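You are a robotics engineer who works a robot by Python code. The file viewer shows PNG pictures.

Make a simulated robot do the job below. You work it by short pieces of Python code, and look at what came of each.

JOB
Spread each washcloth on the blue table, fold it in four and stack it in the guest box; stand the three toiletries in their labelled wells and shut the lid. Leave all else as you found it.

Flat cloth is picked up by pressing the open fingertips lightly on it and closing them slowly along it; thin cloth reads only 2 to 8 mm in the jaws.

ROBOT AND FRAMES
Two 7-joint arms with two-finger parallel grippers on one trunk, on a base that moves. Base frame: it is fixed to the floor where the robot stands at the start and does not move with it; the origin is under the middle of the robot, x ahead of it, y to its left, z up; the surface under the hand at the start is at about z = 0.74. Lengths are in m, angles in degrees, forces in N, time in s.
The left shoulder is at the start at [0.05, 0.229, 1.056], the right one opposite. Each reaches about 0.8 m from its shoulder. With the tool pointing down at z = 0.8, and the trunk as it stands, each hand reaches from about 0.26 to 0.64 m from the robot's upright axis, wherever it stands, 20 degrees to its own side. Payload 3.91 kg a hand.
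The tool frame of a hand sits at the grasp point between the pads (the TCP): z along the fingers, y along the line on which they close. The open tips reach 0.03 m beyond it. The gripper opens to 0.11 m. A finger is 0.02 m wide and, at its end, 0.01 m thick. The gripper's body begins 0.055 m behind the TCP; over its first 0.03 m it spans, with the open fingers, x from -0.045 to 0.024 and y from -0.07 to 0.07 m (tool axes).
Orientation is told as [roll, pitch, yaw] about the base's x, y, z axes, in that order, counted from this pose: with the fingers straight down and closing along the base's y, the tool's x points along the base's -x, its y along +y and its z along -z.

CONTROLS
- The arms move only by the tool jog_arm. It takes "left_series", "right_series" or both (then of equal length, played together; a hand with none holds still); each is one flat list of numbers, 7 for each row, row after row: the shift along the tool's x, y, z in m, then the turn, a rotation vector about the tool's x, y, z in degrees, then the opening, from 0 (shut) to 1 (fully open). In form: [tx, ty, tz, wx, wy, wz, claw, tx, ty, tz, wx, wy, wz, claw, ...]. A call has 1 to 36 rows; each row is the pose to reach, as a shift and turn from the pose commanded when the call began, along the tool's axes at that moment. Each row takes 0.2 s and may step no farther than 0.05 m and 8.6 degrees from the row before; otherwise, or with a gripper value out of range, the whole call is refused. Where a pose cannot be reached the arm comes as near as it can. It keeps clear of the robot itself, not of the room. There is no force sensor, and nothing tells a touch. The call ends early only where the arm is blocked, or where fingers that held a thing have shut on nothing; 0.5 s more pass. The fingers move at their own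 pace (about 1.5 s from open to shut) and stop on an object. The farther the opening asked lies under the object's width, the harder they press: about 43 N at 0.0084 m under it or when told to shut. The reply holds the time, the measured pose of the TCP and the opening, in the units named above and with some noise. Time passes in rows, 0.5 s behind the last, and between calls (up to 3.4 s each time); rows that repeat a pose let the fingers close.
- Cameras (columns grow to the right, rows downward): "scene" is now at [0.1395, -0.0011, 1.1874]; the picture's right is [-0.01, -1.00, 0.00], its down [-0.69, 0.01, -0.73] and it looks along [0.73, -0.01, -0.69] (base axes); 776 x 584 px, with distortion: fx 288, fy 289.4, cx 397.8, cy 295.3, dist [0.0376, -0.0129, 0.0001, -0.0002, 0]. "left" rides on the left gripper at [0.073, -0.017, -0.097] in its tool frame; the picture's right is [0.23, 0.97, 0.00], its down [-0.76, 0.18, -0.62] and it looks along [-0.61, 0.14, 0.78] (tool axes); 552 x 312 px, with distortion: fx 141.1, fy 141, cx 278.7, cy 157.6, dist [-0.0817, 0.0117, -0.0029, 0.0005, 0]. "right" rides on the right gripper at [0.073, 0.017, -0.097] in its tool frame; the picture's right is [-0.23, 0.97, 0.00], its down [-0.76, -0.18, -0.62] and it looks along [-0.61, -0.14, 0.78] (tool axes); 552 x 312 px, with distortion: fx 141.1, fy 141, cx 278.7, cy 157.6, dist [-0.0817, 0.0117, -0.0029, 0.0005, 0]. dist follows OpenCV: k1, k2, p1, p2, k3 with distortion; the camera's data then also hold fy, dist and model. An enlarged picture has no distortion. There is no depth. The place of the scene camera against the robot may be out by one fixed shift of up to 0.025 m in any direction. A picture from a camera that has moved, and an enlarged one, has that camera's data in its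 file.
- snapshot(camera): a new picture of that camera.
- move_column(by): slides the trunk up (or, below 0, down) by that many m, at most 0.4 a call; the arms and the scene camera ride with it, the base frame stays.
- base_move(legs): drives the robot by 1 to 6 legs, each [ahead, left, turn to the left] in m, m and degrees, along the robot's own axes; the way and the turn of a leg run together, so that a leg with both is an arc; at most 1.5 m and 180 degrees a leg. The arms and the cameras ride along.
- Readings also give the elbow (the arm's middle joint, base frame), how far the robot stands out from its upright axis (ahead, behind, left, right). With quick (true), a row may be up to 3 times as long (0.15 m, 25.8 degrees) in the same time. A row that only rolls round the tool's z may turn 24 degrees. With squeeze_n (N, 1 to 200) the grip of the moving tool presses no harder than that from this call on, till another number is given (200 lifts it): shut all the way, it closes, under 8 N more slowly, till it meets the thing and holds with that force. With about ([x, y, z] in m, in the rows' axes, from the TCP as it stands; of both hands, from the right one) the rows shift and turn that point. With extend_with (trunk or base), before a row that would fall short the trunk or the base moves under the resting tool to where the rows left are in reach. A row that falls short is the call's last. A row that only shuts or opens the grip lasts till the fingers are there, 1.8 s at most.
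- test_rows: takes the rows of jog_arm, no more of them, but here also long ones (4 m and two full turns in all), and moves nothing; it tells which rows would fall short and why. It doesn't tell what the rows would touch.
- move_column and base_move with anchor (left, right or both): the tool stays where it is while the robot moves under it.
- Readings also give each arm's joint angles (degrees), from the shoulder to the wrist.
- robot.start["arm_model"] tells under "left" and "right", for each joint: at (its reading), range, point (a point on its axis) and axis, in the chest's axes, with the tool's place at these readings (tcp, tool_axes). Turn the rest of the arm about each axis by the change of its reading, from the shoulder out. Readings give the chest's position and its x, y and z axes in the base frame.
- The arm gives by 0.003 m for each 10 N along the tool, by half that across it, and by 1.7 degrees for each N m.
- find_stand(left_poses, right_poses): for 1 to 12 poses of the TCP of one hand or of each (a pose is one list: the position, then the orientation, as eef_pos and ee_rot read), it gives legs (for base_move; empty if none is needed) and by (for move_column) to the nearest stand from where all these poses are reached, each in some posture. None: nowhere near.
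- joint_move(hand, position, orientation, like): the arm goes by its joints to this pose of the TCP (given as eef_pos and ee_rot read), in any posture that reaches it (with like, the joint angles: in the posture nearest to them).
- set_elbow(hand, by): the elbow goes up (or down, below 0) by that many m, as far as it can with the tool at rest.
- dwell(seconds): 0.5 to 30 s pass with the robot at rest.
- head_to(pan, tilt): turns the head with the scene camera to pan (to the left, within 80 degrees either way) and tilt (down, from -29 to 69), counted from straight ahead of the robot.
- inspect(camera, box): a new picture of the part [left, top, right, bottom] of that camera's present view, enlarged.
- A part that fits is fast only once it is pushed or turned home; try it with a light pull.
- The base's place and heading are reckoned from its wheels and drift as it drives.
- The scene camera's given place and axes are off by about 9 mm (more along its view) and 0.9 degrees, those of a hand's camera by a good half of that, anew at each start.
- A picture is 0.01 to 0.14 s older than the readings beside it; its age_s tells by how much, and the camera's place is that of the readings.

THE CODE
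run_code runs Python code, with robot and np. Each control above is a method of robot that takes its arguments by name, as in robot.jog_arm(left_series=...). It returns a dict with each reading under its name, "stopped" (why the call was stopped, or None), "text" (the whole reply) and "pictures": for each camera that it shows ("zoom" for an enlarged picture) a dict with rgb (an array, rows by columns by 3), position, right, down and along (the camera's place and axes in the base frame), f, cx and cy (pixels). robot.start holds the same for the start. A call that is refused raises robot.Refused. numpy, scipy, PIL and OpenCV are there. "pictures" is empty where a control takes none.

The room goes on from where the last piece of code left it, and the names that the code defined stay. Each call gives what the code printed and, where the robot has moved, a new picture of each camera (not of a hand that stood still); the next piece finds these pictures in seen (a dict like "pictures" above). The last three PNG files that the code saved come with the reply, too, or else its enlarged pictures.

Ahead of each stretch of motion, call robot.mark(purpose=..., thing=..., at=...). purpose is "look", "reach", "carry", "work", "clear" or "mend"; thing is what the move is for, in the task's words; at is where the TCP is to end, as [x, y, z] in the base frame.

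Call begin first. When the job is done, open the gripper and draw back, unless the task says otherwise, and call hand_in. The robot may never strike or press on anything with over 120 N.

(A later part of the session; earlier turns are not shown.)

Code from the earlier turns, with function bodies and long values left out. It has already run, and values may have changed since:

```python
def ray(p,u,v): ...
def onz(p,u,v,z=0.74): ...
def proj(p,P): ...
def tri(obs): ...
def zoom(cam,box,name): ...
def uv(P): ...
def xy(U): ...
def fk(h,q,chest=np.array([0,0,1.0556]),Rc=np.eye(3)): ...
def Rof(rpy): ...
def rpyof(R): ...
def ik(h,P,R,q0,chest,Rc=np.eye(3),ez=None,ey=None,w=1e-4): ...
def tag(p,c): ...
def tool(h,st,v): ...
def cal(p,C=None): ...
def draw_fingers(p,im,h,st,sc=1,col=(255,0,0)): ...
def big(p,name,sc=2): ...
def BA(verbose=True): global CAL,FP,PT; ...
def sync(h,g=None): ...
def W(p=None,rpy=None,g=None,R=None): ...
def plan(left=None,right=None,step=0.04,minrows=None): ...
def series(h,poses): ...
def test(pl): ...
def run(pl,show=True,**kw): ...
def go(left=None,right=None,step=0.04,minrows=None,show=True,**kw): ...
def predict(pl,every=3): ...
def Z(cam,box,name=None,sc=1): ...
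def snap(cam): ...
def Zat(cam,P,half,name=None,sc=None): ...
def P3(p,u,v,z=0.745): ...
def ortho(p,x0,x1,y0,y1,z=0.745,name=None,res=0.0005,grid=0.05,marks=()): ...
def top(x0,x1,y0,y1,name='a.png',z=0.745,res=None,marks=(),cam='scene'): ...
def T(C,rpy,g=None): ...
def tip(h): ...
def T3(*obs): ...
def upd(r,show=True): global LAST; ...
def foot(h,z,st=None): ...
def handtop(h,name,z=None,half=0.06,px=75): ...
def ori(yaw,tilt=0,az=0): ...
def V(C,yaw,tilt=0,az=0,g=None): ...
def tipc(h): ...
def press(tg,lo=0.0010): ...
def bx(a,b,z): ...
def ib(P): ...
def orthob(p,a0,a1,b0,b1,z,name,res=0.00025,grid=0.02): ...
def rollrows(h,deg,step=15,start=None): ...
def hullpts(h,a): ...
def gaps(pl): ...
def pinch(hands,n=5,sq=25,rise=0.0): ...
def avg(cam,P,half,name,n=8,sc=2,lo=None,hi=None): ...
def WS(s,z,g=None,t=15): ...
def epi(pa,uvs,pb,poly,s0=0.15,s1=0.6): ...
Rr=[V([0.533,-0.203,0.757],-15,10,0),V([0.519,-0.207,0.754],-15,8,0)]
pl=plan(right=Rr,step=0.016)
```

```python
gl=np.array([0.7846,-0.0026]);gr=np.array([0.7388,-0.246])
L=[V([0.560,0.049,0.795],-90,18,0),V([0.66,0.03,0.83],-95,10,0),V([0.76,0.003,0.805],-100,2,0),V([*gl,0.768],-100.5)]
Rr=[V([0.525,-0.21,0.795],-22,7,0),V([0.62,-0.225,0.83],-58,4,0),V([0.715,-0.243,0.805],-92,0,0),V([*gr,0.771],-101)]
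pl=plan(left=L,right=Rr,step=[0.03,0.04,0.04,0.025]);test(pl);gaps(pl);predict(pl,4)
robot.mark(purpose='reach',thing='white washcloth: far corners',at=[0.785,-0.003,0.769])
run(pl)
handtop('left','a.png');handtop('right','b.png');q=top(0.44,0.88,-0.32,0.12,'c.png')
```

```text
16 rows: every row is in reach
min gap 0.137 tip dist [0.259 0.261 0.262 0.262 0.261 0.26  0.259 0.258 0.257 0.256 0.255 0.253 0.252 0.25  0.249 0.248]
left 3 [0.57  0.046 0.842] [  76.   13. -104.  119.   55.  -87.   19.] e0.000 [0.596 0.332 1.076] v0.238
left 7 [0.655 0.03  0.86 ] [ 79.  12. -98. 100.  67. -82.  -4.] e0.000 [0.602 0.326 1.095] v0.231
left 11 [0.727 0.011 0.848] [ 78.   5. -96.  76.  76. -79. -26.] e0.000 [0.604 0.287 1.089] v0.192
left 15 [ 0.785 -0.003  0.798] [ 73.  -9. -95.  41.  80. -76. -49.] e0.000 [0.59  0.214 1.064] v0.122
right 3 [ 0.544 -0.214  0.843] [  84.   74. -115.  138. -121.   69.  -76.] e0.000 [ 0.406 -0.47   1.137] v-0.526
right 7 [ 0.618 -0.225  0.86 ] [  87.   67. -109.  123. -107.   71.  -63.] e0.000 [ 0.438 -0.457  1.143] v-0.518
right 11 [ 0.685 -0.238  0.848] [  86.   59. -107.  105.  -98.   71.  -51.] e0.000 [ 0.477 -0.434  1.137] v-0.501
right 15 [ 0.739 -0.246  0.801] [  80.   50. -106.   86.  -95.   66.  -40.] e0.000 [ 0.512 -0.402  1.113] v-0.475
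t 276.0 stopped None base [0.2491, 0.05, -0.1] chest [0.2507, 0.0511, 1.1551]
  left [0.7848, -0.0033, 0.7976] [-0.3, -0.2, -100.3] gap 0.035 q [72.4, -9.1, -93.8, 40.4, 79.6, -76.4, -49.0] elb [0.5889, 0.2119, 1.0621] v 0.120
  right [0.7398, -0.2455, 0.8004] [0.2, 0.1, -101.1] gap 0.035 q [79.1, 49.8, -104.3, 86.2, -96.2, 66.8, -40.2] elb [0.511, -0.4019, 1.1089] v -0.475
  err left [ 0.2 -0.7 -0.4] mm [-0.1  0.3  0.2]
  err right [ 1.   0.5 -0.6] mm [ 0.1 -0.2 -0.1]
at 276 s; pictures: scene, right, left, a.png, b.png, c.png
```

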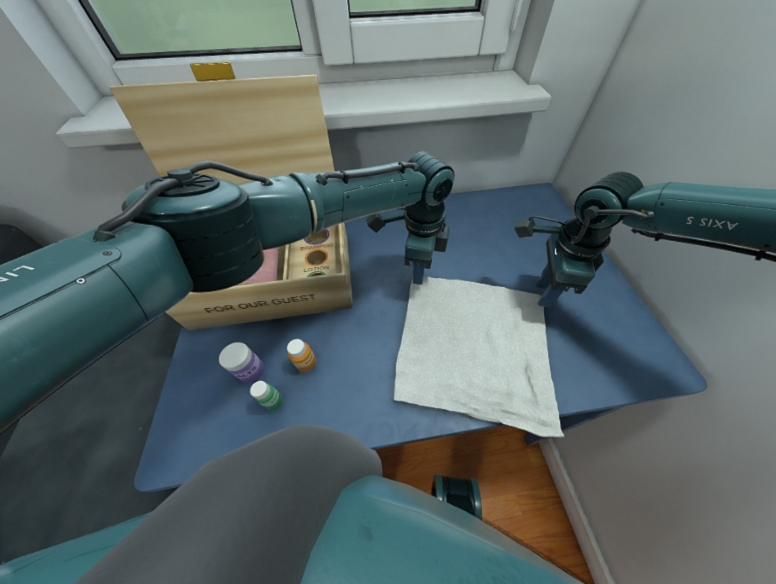

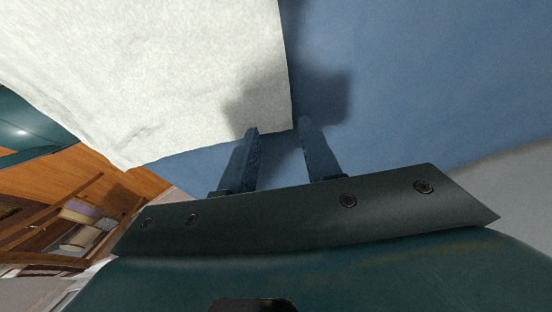

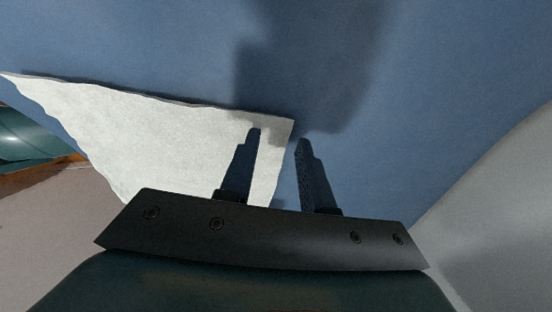

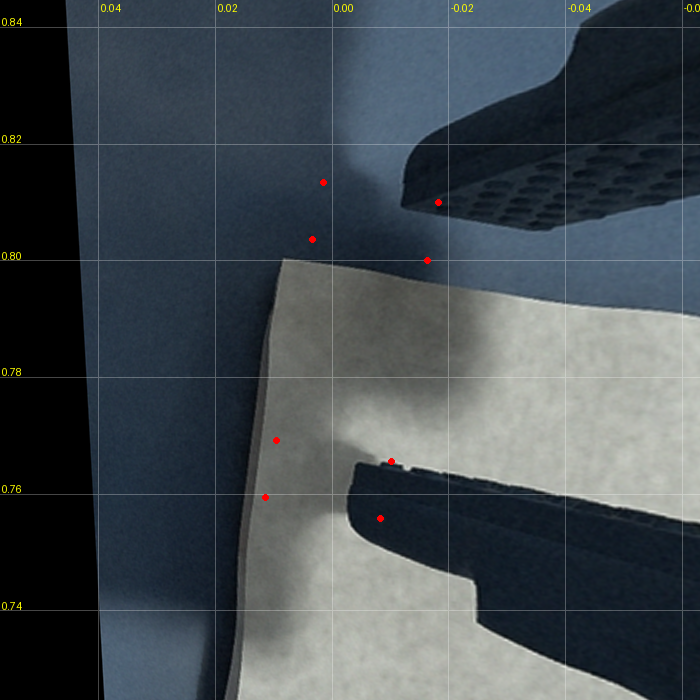

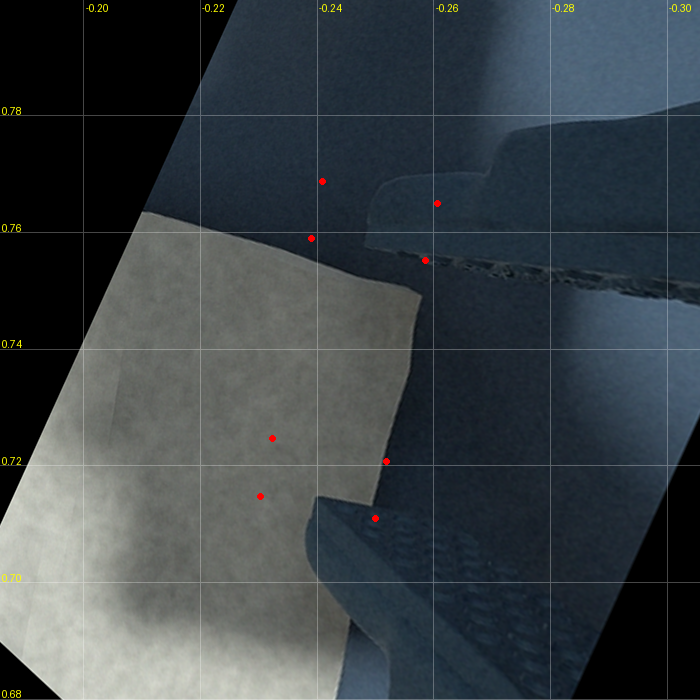

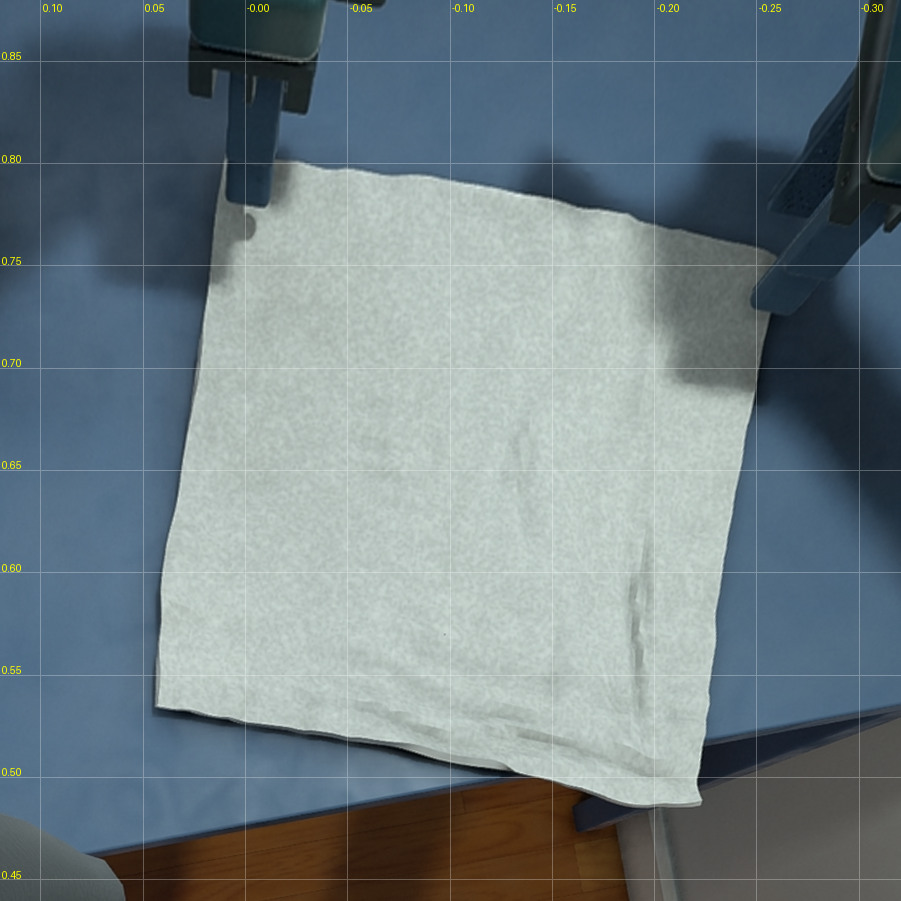

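```python
gr=gr+[0,0.003]
press({'left':V([*gl,0.739],-100.5),'right':V([*gr,0.7425],-101)})
pinch(['left','right'],n=5,sq=18)
pa=Zat('left',tipc('left'),60,'a.png');pb=Zat('right',tipc('right'),60,'b.png')
```

```text
{'left': (2.6, array([ 0.7846, -0.0028,  0.7416])), 'right': (2.4, array([ 0.7398, -0.2434,  0.7449]))}
t 284.9 stopped None base [0.2491, 0.05, -0.1] chest [0.2499, 0.0513, 1.155]
  left [0.784, -0.0036, 0.7717] [0.0, -0.3, -100.7] gap 0.0045 q [69.5, -11.2, -93.9, 35.3, 78.1, -73.8, -51.9] elb [0.5811, 0.2, 1.048] v 0.110
  right [0.7401, -0.2423, 0.7751] [0.3, 0.3, -101.3] gap 0.0045 q [76.0, 47.9, -104.5, 83.2, -97.1, 64.0, -40.5] elb [0.516, -0.3951, 1.0971] v -0.469
  err left [-0.6 -1.   2.7] mm [-0.3  0.1 -0.2]
  err right [1.3 0.7 2.6] mm [ 0.2 -0.4 -0.3]
at 285 s; pictures: scene, right, left, a.png, b.png
```

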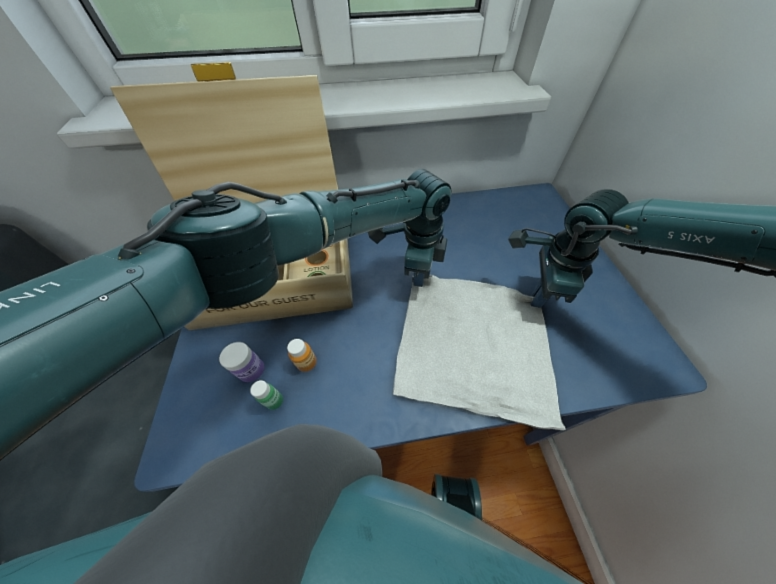

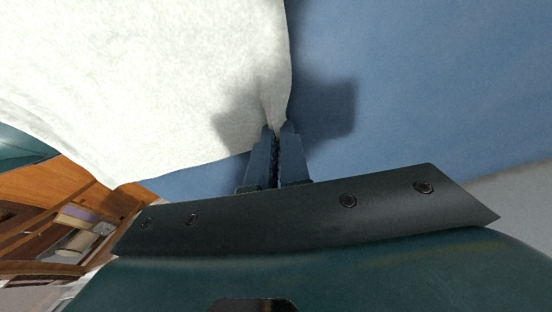

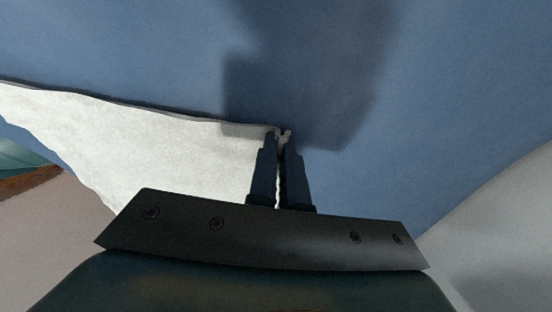

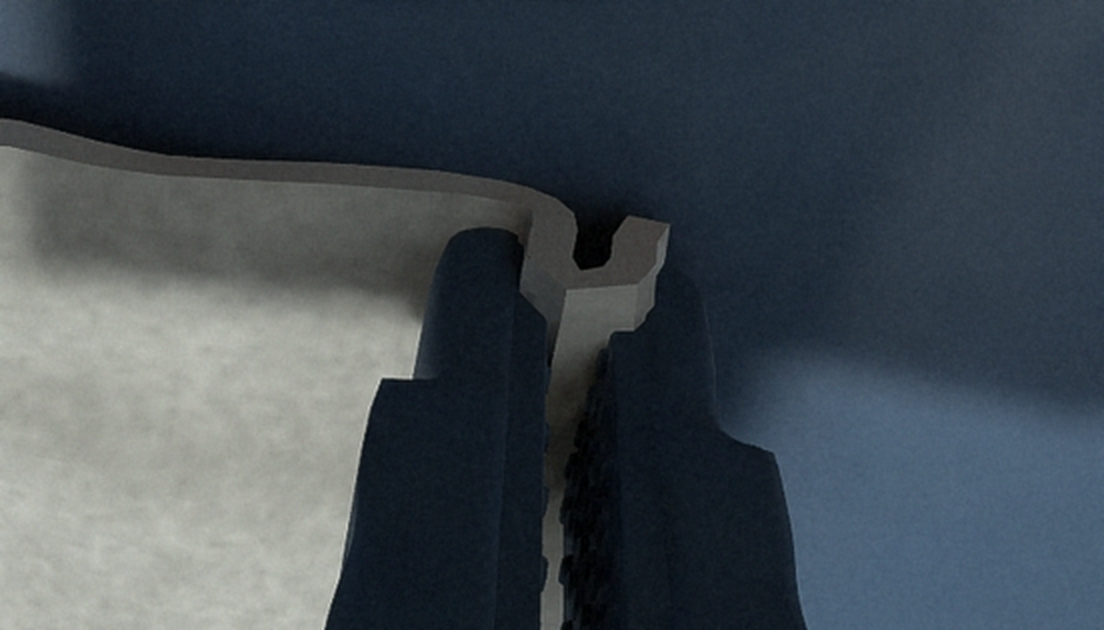

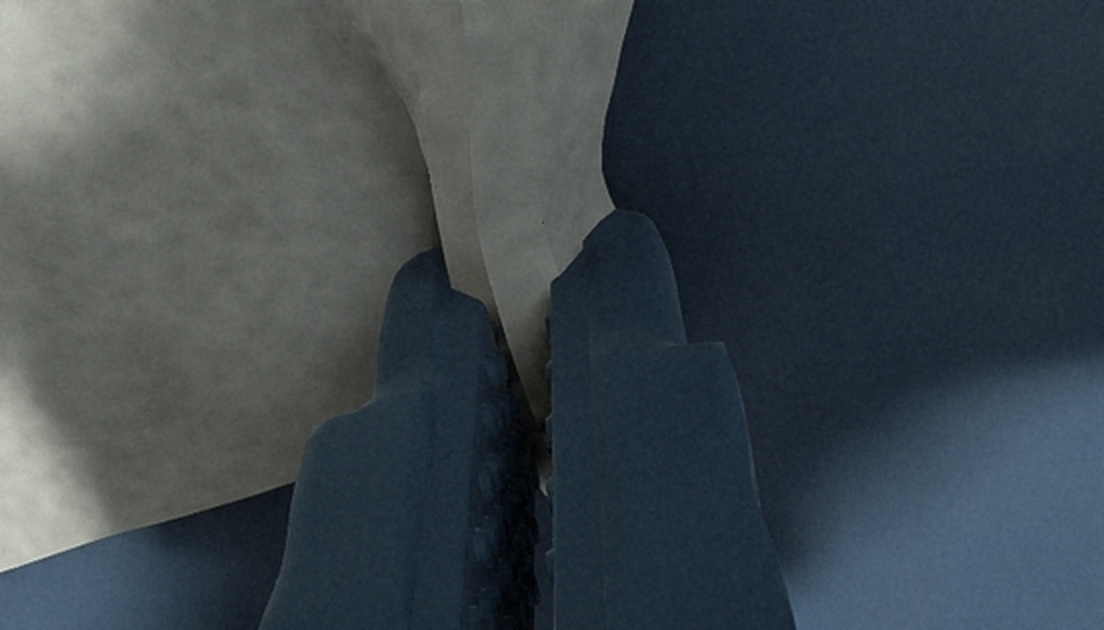

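```python
L=[V([0.790,0.006,0.751],-98,3,0),V([0.803,0.028,0.756],-92,6,0)]
Rr=[V([0.757,-0.235,0.754],-99,3,0),V([0.797,-0.215,0.759],-94,6,0)]
pl=plan(left=L,right=Rr,step=0.02);test(pl);gaps(pl)
robot.mark(purpose='work',thing='white washcloth: draw it square on the table',at=L[-1]['p'].round(3).tolist())
run(pl);q=top(0.44,0.88,-0.32,0.12,'c.png')
```

```text
5 rows: every row is in reach
min gap 0.132 tip dist [0.244 0.243 0.243 0.243 0.243]
t 286.4 stopped None base [0.2491, 0.05, -0.1] chest [0.2508, 0.0508, 1.1559]
  left [0.8002, 0.0274, 0.7855] [5.7, 0.2, -92.1] gap 0.0045 q [72.5, -2.5, -97.0, 48.7, 75.7, -70.6, -37.1] elb [0.5941, 0.2471, 1.0609] v 0.154
  right [0.795, -0.215, 0.7888] [6.1, 0.5, -94.5] gap 0.0045 q [77.7, 40.4, -103.9, 75.3, -98.0, 61.8, -46.8] elb [0.5431, -0.3641, 1.0979] v -0.442
  err left [ 0.3 -0.6 -0.3] mm [ 0.   0.3 -0.1]
  err right [ 1.1  0.  -0. ] mm [ 0.1 -0.1 -0.5]
at 286 s; pictures: scene, right, left, c.png
```

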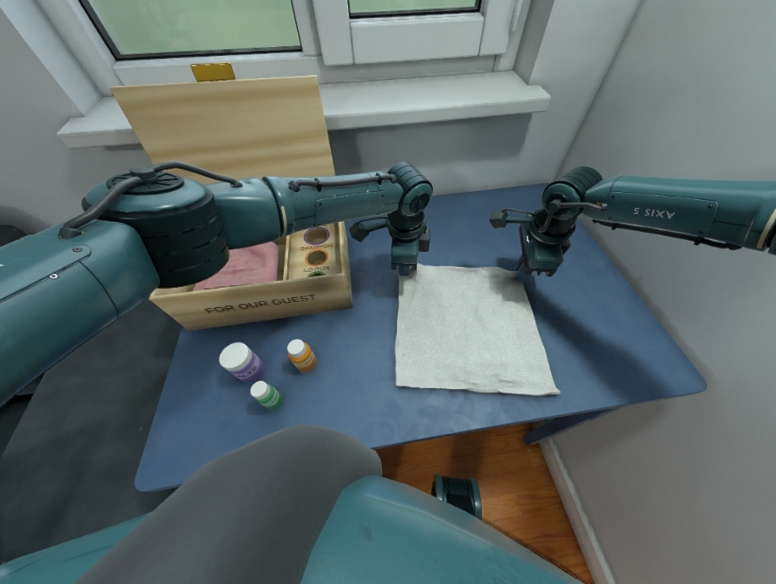

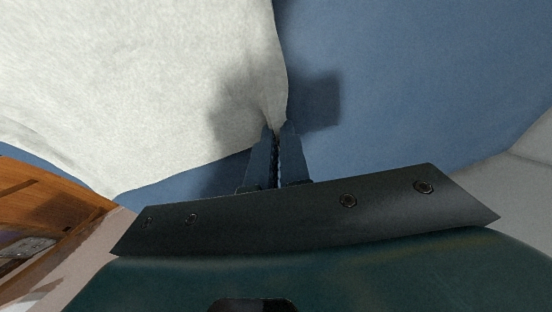

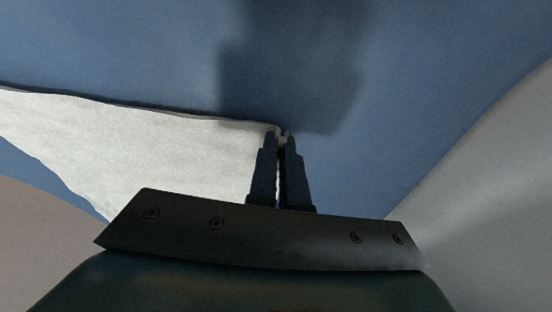

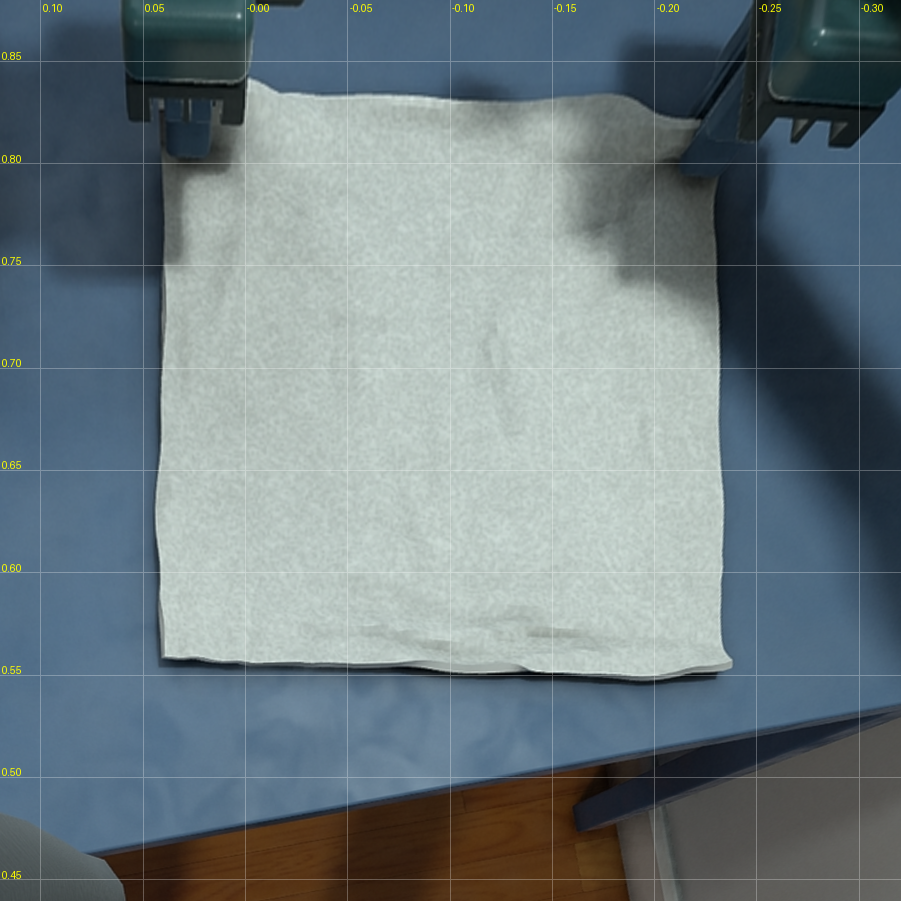

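```python
arc=[(0.772,0.806,8),(0.692,0.840,13),(0.615,0.806,19),(0.583,0.760,22)]
L=[V([x,0.028,z],-92,t,-2) for x,z,t in arc]
Rr=[V([x-0.008,-0.2165,z+0.003],-93,t*18/22,-2) for x,z,t in arc]
pl=plan(left=L,right=Rr,step=[0.03,0.035,0.035,0.022]);test(pl);gaps(pl);predict(pl,4)
robot.mark(purpose='work',thing='white washcloth: first fold',at=L[-1]['p'].round(3).tolist())
run(pl);q=top(0.48,0.80,-0.26,0.08,'c.png');pa=Zat('left',tipc('left'),80,'a.png');pb=Zat('right',tipc('right'),80,'b.png')
```

```text
12 rows: every row is in reach
min gap 0.131 tip dist [0.244 0.244 0.245 0.245 0.245 0.245 0.245 0.245 0.245 0.245 0.245 0.245]
left 3 [0.746 0.028 0.85 ] [ 79.   8. -97.  78.  72. -77. -18.] e0.000 [0.604 0.303 1.095] v0.208
left 7 [0.627 0.028 0.849] [  78.   12. -102.  109.   57.  -83.   10.] e0.000 [0.601 0.324 1.088] v0.229
left 11 [0.572 0.028 0.788] [  70.    8. -112.  112.   41.  -84.   23.] e0.000 [0.589 0.307 1.045] v0.214
right 3 [ 0.738 -0.216  0.853] [  85.   52. -104.   98. -102.   68.  -38.] e0.000 [ 0.505 -0.412  1.133] v-0.483
right 7 [ 0.621 -0.216  0.853] [  82.   69. -108.  129. -122.   67.  -19.] e0.000 [ 0.429 -0.46   1.133] v-0.520
right 11 [ 0.566 -0.216  0.792] [  70.   71. -114.  133. -147.   62.   -6.] e0.000 [ 0.411 -0.465  1.108] v-0.522
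t 289.3 stopped None base [0.2491, 0.05, -0.1] chest [0.2509, 0.0509, 1.1557]
  left [0.5718, 0.0278, 0.7874] [21.7, -0.1, -91.8] gap 0.0045 q [71.3, 7.8, -112.6, 112.2, 41.9, -83.4, 23.8] elb [0.5909, 0.3039, 1.0487] v 0.211
  right [0.5666, -0.2151, 0.7904] [18.0, 0.4, -93.4] gap 0.0045 q [71.1, 70.2, -115.2, 133.2, -146.7, 61.8, -4.7] elb [0.4141, -0.4639, 1.108] v -0.521
  err left [ 0.  -0.6 -0.4] mm [-0.1  0.3  0.2]
  err right [ 0.9  1.1 -1.1] mm [ 0.1 -0.  -0.4]
at 289 s; pictures: scene, right, left, c.png, a.png, b.png
```

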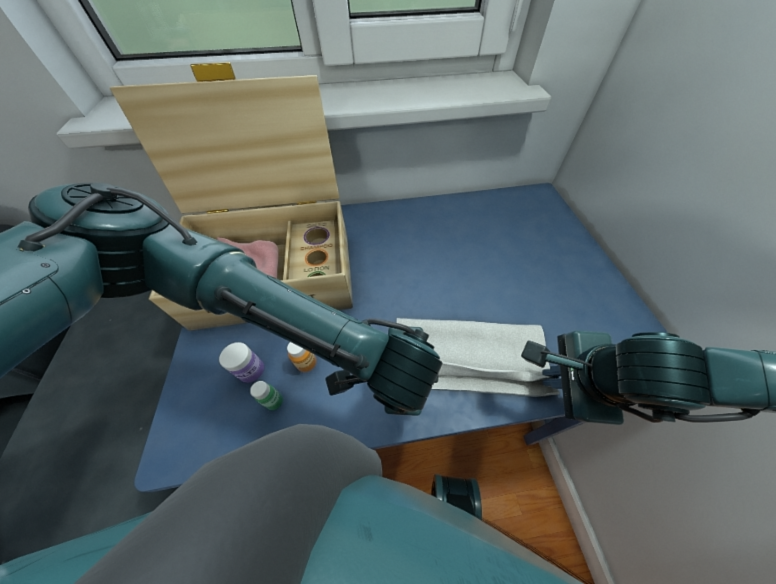

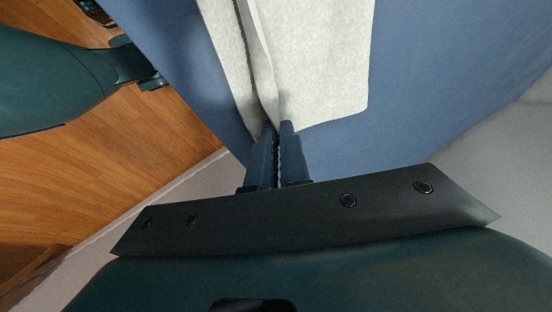

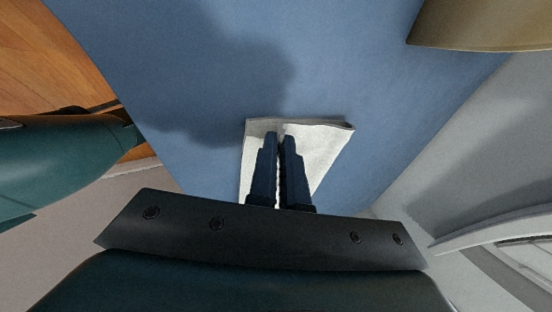

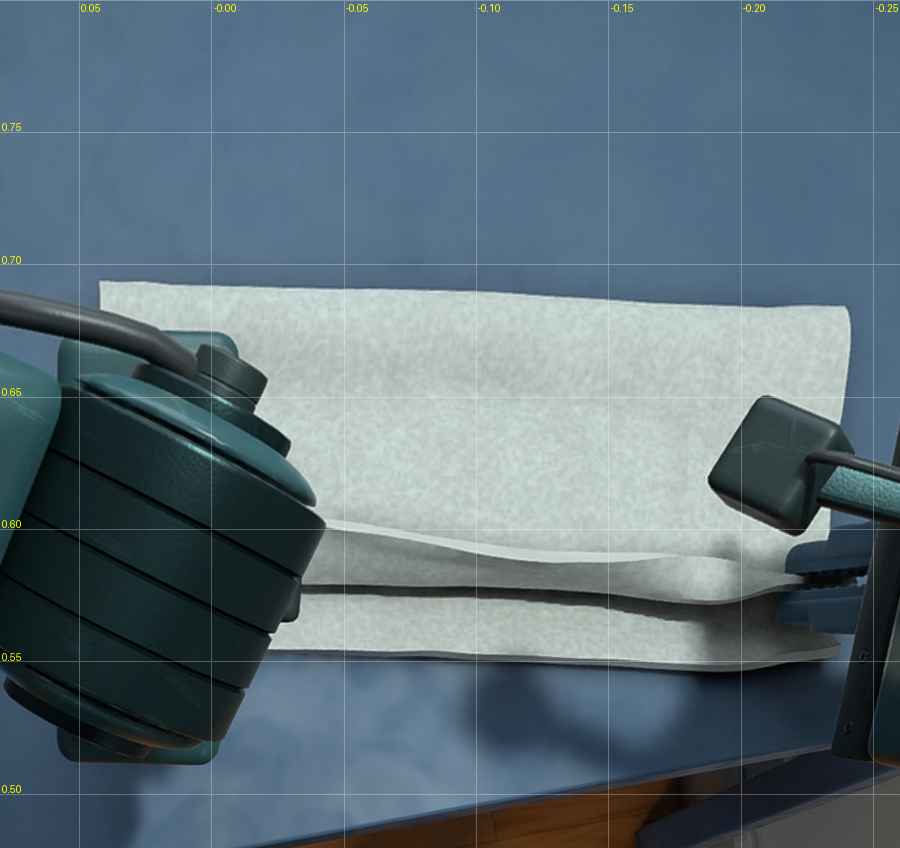

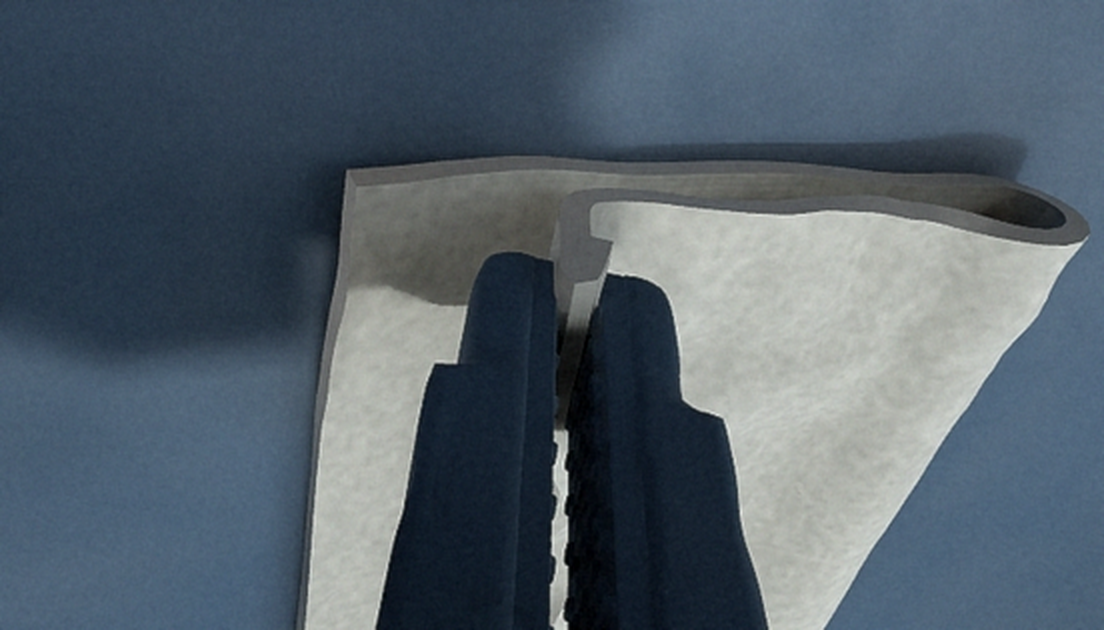

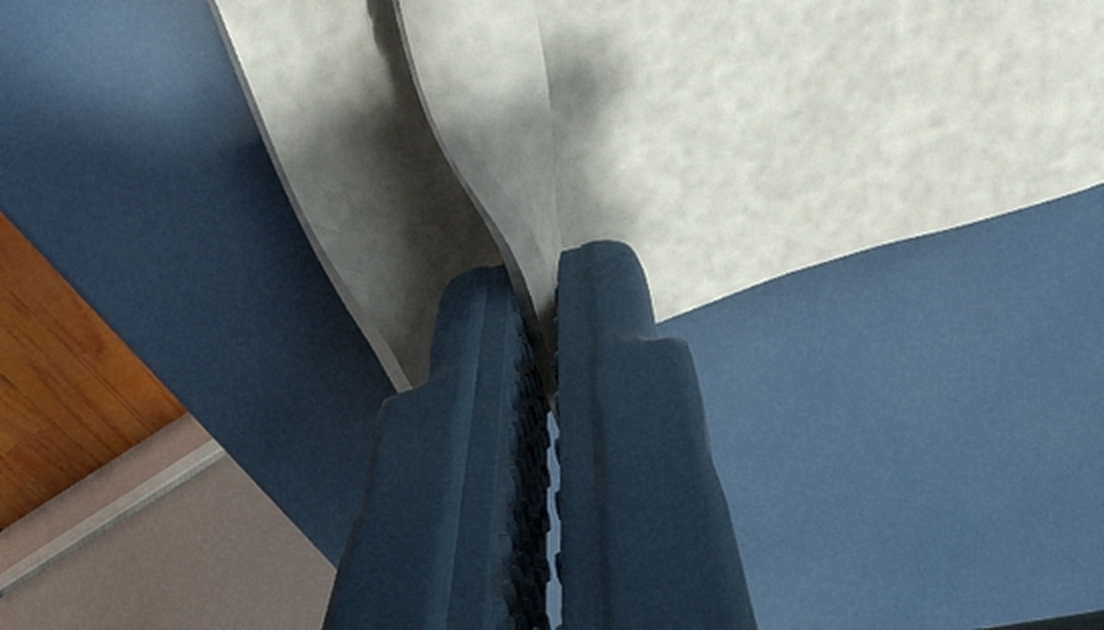

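```python
robot.mark(purpose='clear',thing='white washcloth',at=[0.56,0.035,0.83])
L=[V([0.578,0.028,0.761],-92,22,-2,0.034),V([0.572,0.028,0.764],-92,22,-2),V([0.567,0.034,0.805],-92,18,-2)]
Rr=[V([0.570,-0.2165,0.764],-93,18,-2,0.034),V([0.564,-0.2165,0.767],-93,18,-2),V([0.562,-0.219,0.808],-86,14,-2)]
go(left=L,right=Rr,step=[0.004,0.004,0.025])
q=top(0.48,0.80,-0.26,0.08,'c.png');pa=Zat('left',[0.60,0.03,0.75],80,'a.png');pb=Zat('right',[0.6,-0.22,0.75],80,'b.png')
```

```text
t 291.0 stopped None base [0.2491, 0.05, -0.1] chest [0.2508, 0.0507, 1.1556]
  left [0.558, 0.0336, 0.8336] [18.1, -0.2, -91.8] gap 0.0346 q [74.7, 10.0, -106.7, 118.9, 50.3, -87.7, 22.7] elb [0.5972, 0.3148, 1.0688] v 0.221
  right [0.5557, -0.2177, 0.8365] [14.2, -1.3, -86.7] gap 0.0344 q [77.8, 75.2, -112.3, 139.1, -133.8, 67.1, -18.6] elb [0.395, -0.4731, 1.128] v -0.527
  err left [ 0.3 -0.7  0.1] mm [-0.2 -0.1  0.2]
  err right [ 1.   1.  -0.6] mm [ 0.2 -0.3 -0.5]
at 291 s; pictures: scene, right, left, c.png, a.png, b.png
```

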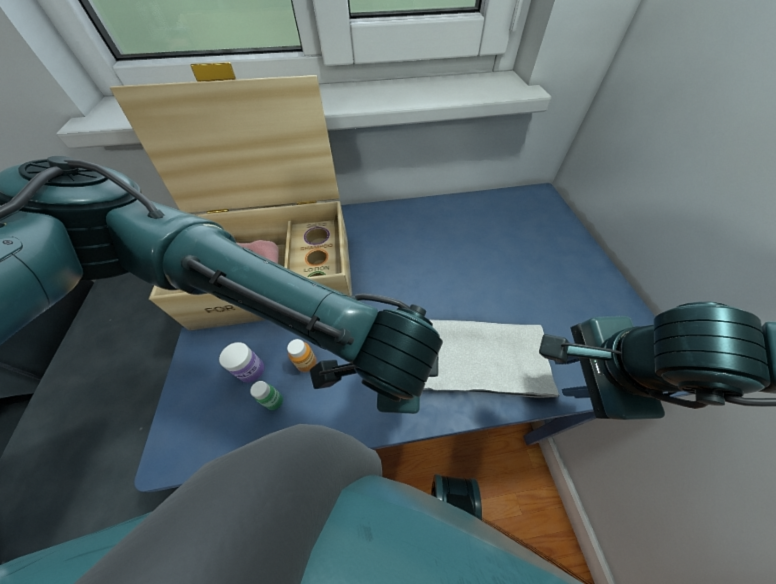

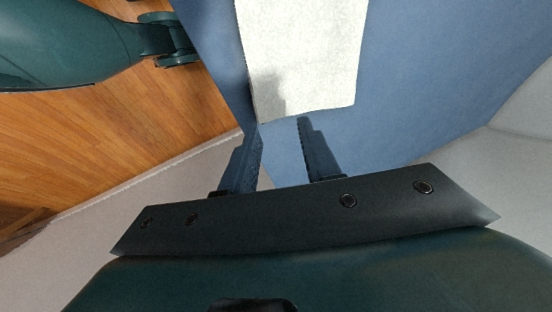

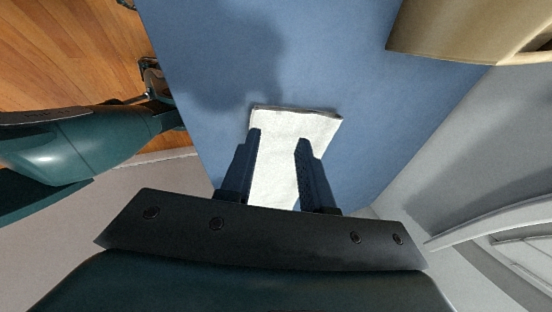

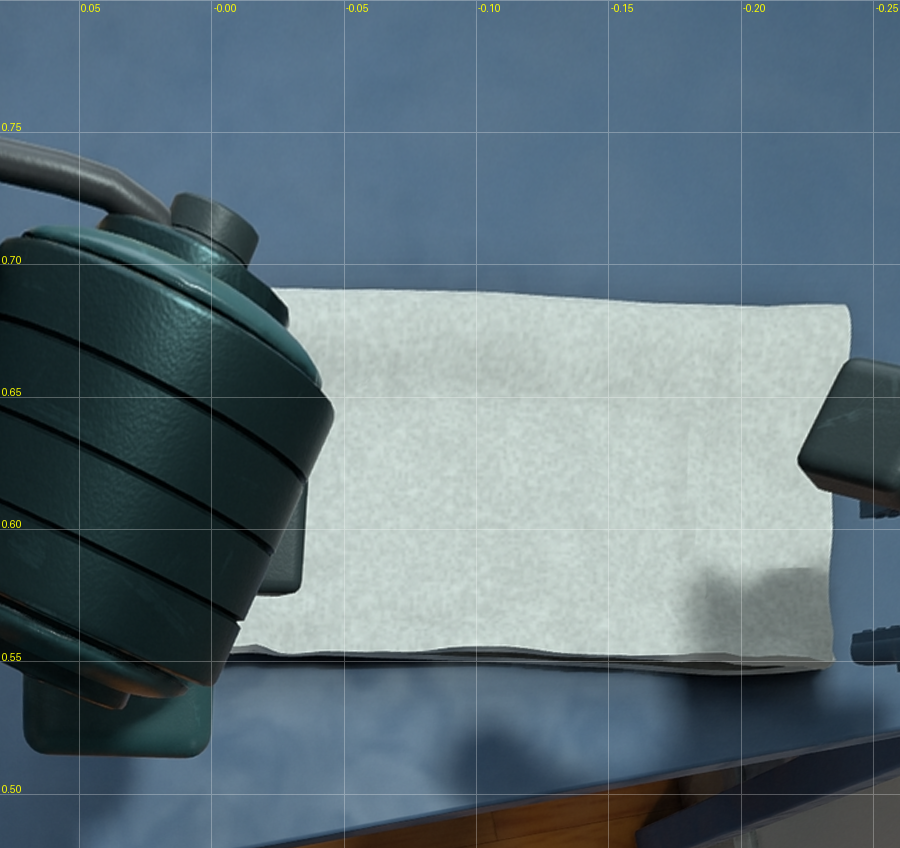

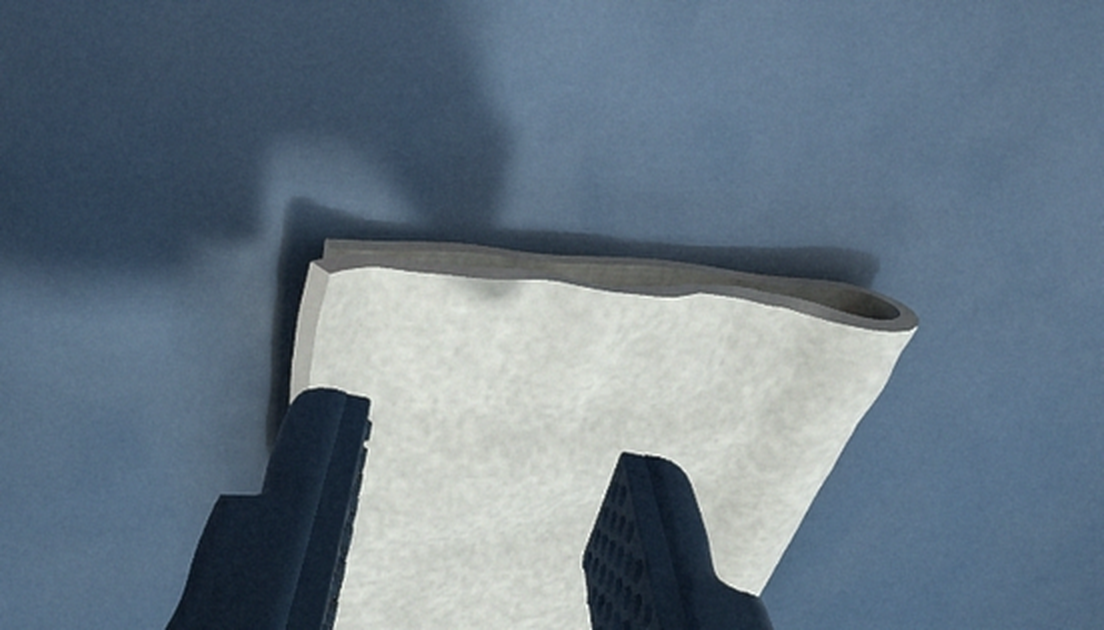

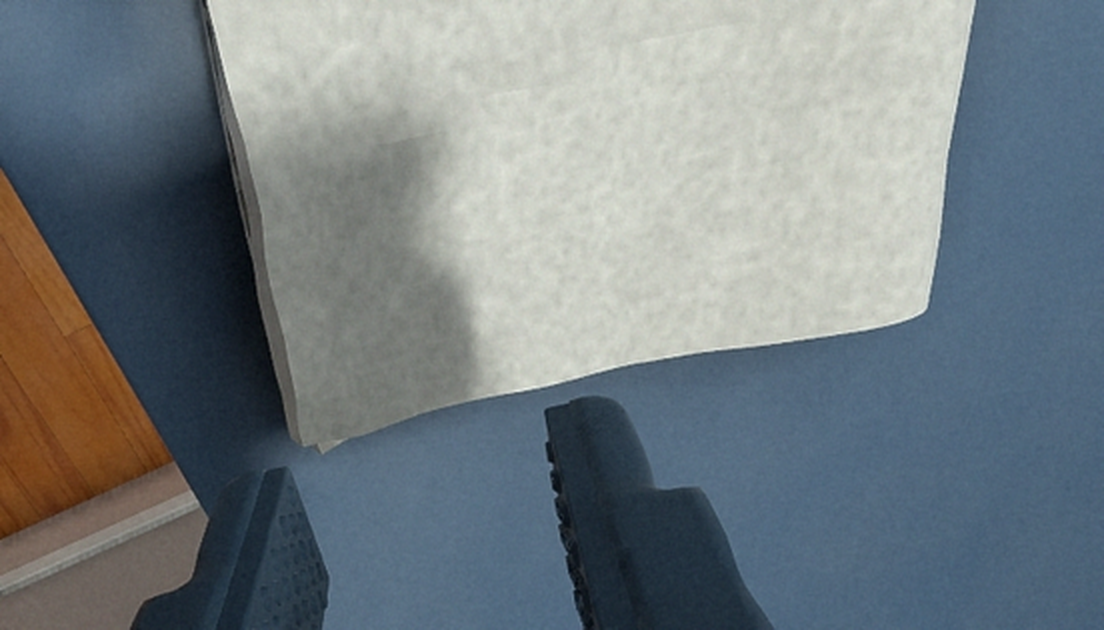

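```python
print(P3(pb,480/2,398/2,0.752),P3(pb,640/2,362/2,0.752),P3(pa,500/2,272/2,0.750))
ey=-0.2305
L=[V([0.57,0.075,0.85],-72,12,0,0.046),V([0.59,0.16,0.88],-35,5,20),V([0.60,0.21,0.885],-2,4,89)]
Rr=[V([0.572,-0.218,0.812],-65,10,10,0.04),V([0.596,-0.214,0.80],-28,6,55),V([0.606,ey+0.018,0.772],-2,5,88)]
pl=plan(left=L,right=Rr,step=0.035);test(pl);gaps(pl);predict(pl,4)
robot.mark(purpose='reach',thing='white washcloth: right edge',at=[0.606,-0.215,0.773])
run(pl);handtop('right','b.png',z=0.753);q=top(0.48,0.80,-0.26,0.08,'c.png',z=0.752)
```

```text
[ 0.5853 -0.2281  0.752 ] [ 0.6196 -0.2295  0.752 ] [0.5867 0.0416 0.75  ]
16 rows: every row is in reach
min gap 0.152 tip dist [0.26  0.27  0.283 0.295 0.309 0.324 0.34  0.356 0.37  0.383 0.394 0.405 0.415 0.425 0.432 0.437]
left 3 [0.564 0.075 0.879] [ 76.  20. -97. 125.  61. -91.  34.] e0.000 [0.589 0.368 1.082] v0.275
left 7 [0.58  0.133 0.904] [ 76.  33. -90. 128.  70. -93.  47.] e0.000 [0.564 0.431 1.09 ] v0.340
left 11 [0.593 0.179 0.912] [ 75.  41. -86. 127.  74. -95.  63.] e0.000 [0.54  0.468 1.095] v0.381
left 15 [0.6   0.208 0.915] [ 75.  45. -84. 125.  78. -96.  77.] e0.000 [0.525 0.486 1.097] v0.401
right 3 [ 0.567 -0.219  0.842] [  82.   75. -112.  135. -123.   65.  -46.] e0.000 [ 0.4   -0.472  1.134] v-0.527
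right 7 [ 0.586 -0.217  0.835] [  85.   71. -113.  128. -113.   63.  -78.] e0.000 [ 0.418 -0.466  1.137] v-0.523
right 11 [ 0.599 -0.216  0.821] [  85.   67. -115.  122. -107.   61. -104.] e0.000 [ 0.436 -0.457  1.135] v-0.518
right 15 [ 0.606 -0.215  0.802] [  84.   64. -116.  118. -106.   59. -121.] e0.000 [ 0.451 -0.449  1.13 ] v-0.512
t 294.7 stopped None base [0.2491, 0.05, -0.1] chest [0.2509, 0.0508, 1.1556]
  left [0.6007, 0.2079, 0.9146] [3.9, 0.3, -2.0] gap 0.0466 q [74.9, 45.1, -84.1, 125.1, 78.0, -96.0, 77.0] elb [0.5259, 0.4859, 1.097] v 0.401
  right [0.6068, -0.2146, 0.8011] [5.1, -0.2, -2.3] gap 0.0403 q [85.8, 63.5, -118.9, 117.6, -105.6, 57.9, -119.9] elb [0.454, -0.448, 1.135] v -0.512
  err left [ 0.7 -0.  -0.3] mm [-0.1  0.2 -0. ]
  err right [ 0.9  0.5 -0.8] mm [ 0.1 -0.2 -0.3]
at 295 s; pictures: scene, right, left, b.png, c.png
```

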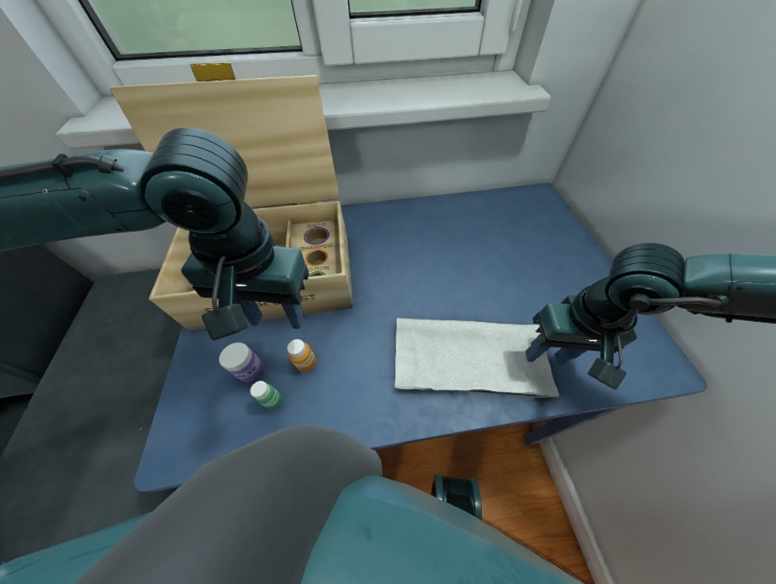

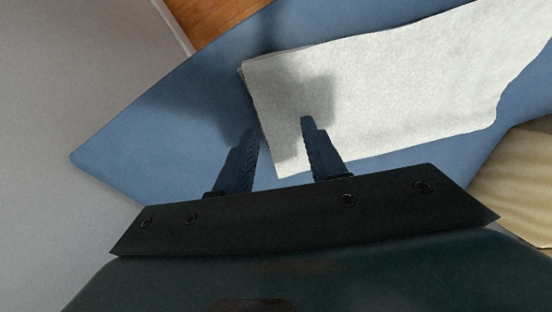

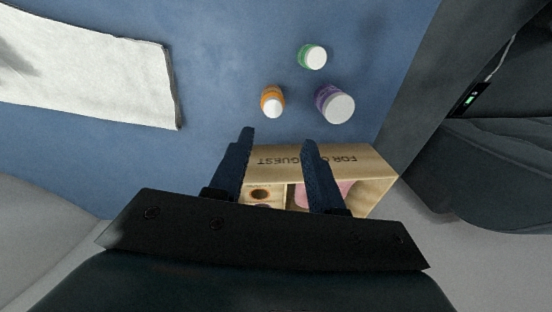

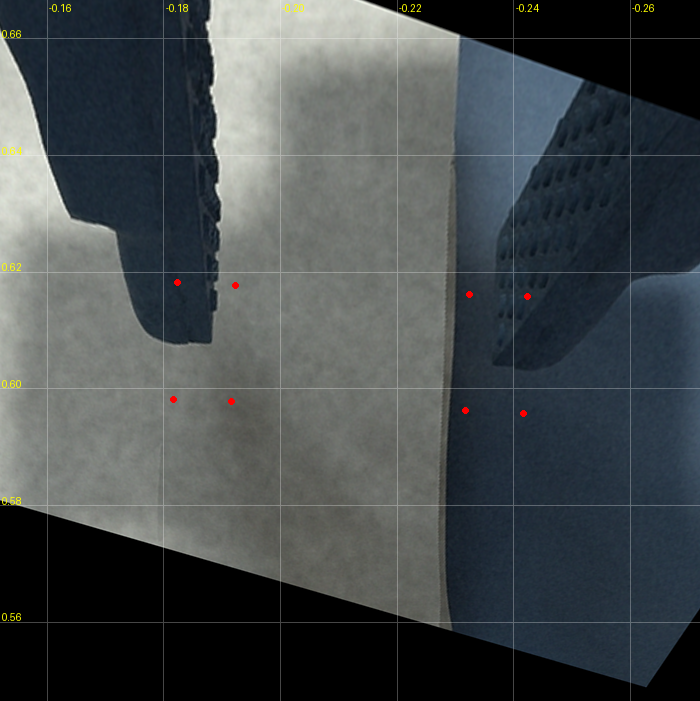

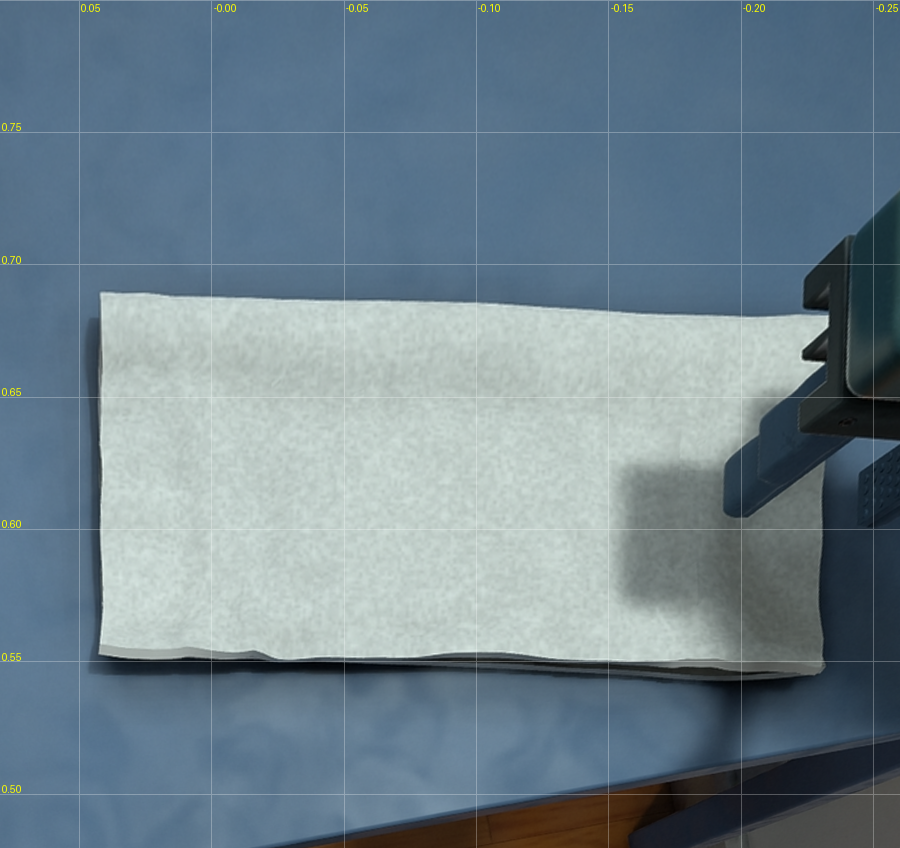

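```python
press({'right':V([0.606,ey+0.0165,0.743],-2,5,88)})
pinch(['right'],n=5,sq=18)
pb=Zat('right',tipc('right'),70,'b.png');pa=Zat('scene',tipc('right'),40,'a.png')
```

```text
{'right': (1.9, array([ 0.607 , -0.2125,  0.7449]))}
t 298.5 stopped None base [0.2491, 0.05, -0.1] chest [0.2503, 0.0512, 1.1555]
  left [0.6002, 0.2081, 0.9147] [3.9, 0.3, -2.2] gap 0.0466 q [74.9, 45.1, -84.1, 125.1, 78.0, -96.0, 77.0] elb [0.5259, 0.4859, 1.097] v 0.401
  right [0.6076, -0.2143, 0.7756] [5.4, -0.5, -2.2] gap 0.0126 q [82.1, 61.7, -119.3, 114.5, -108.1, 54.4, -119.6] elb [0.4611, -0.4421, 1.123] v -0.507
  err right [1.7 2.3 2.7] mm [ 0.4 -0.5 -0.2]
at 299 s; pictures: scene, right, b.png, a.png
```

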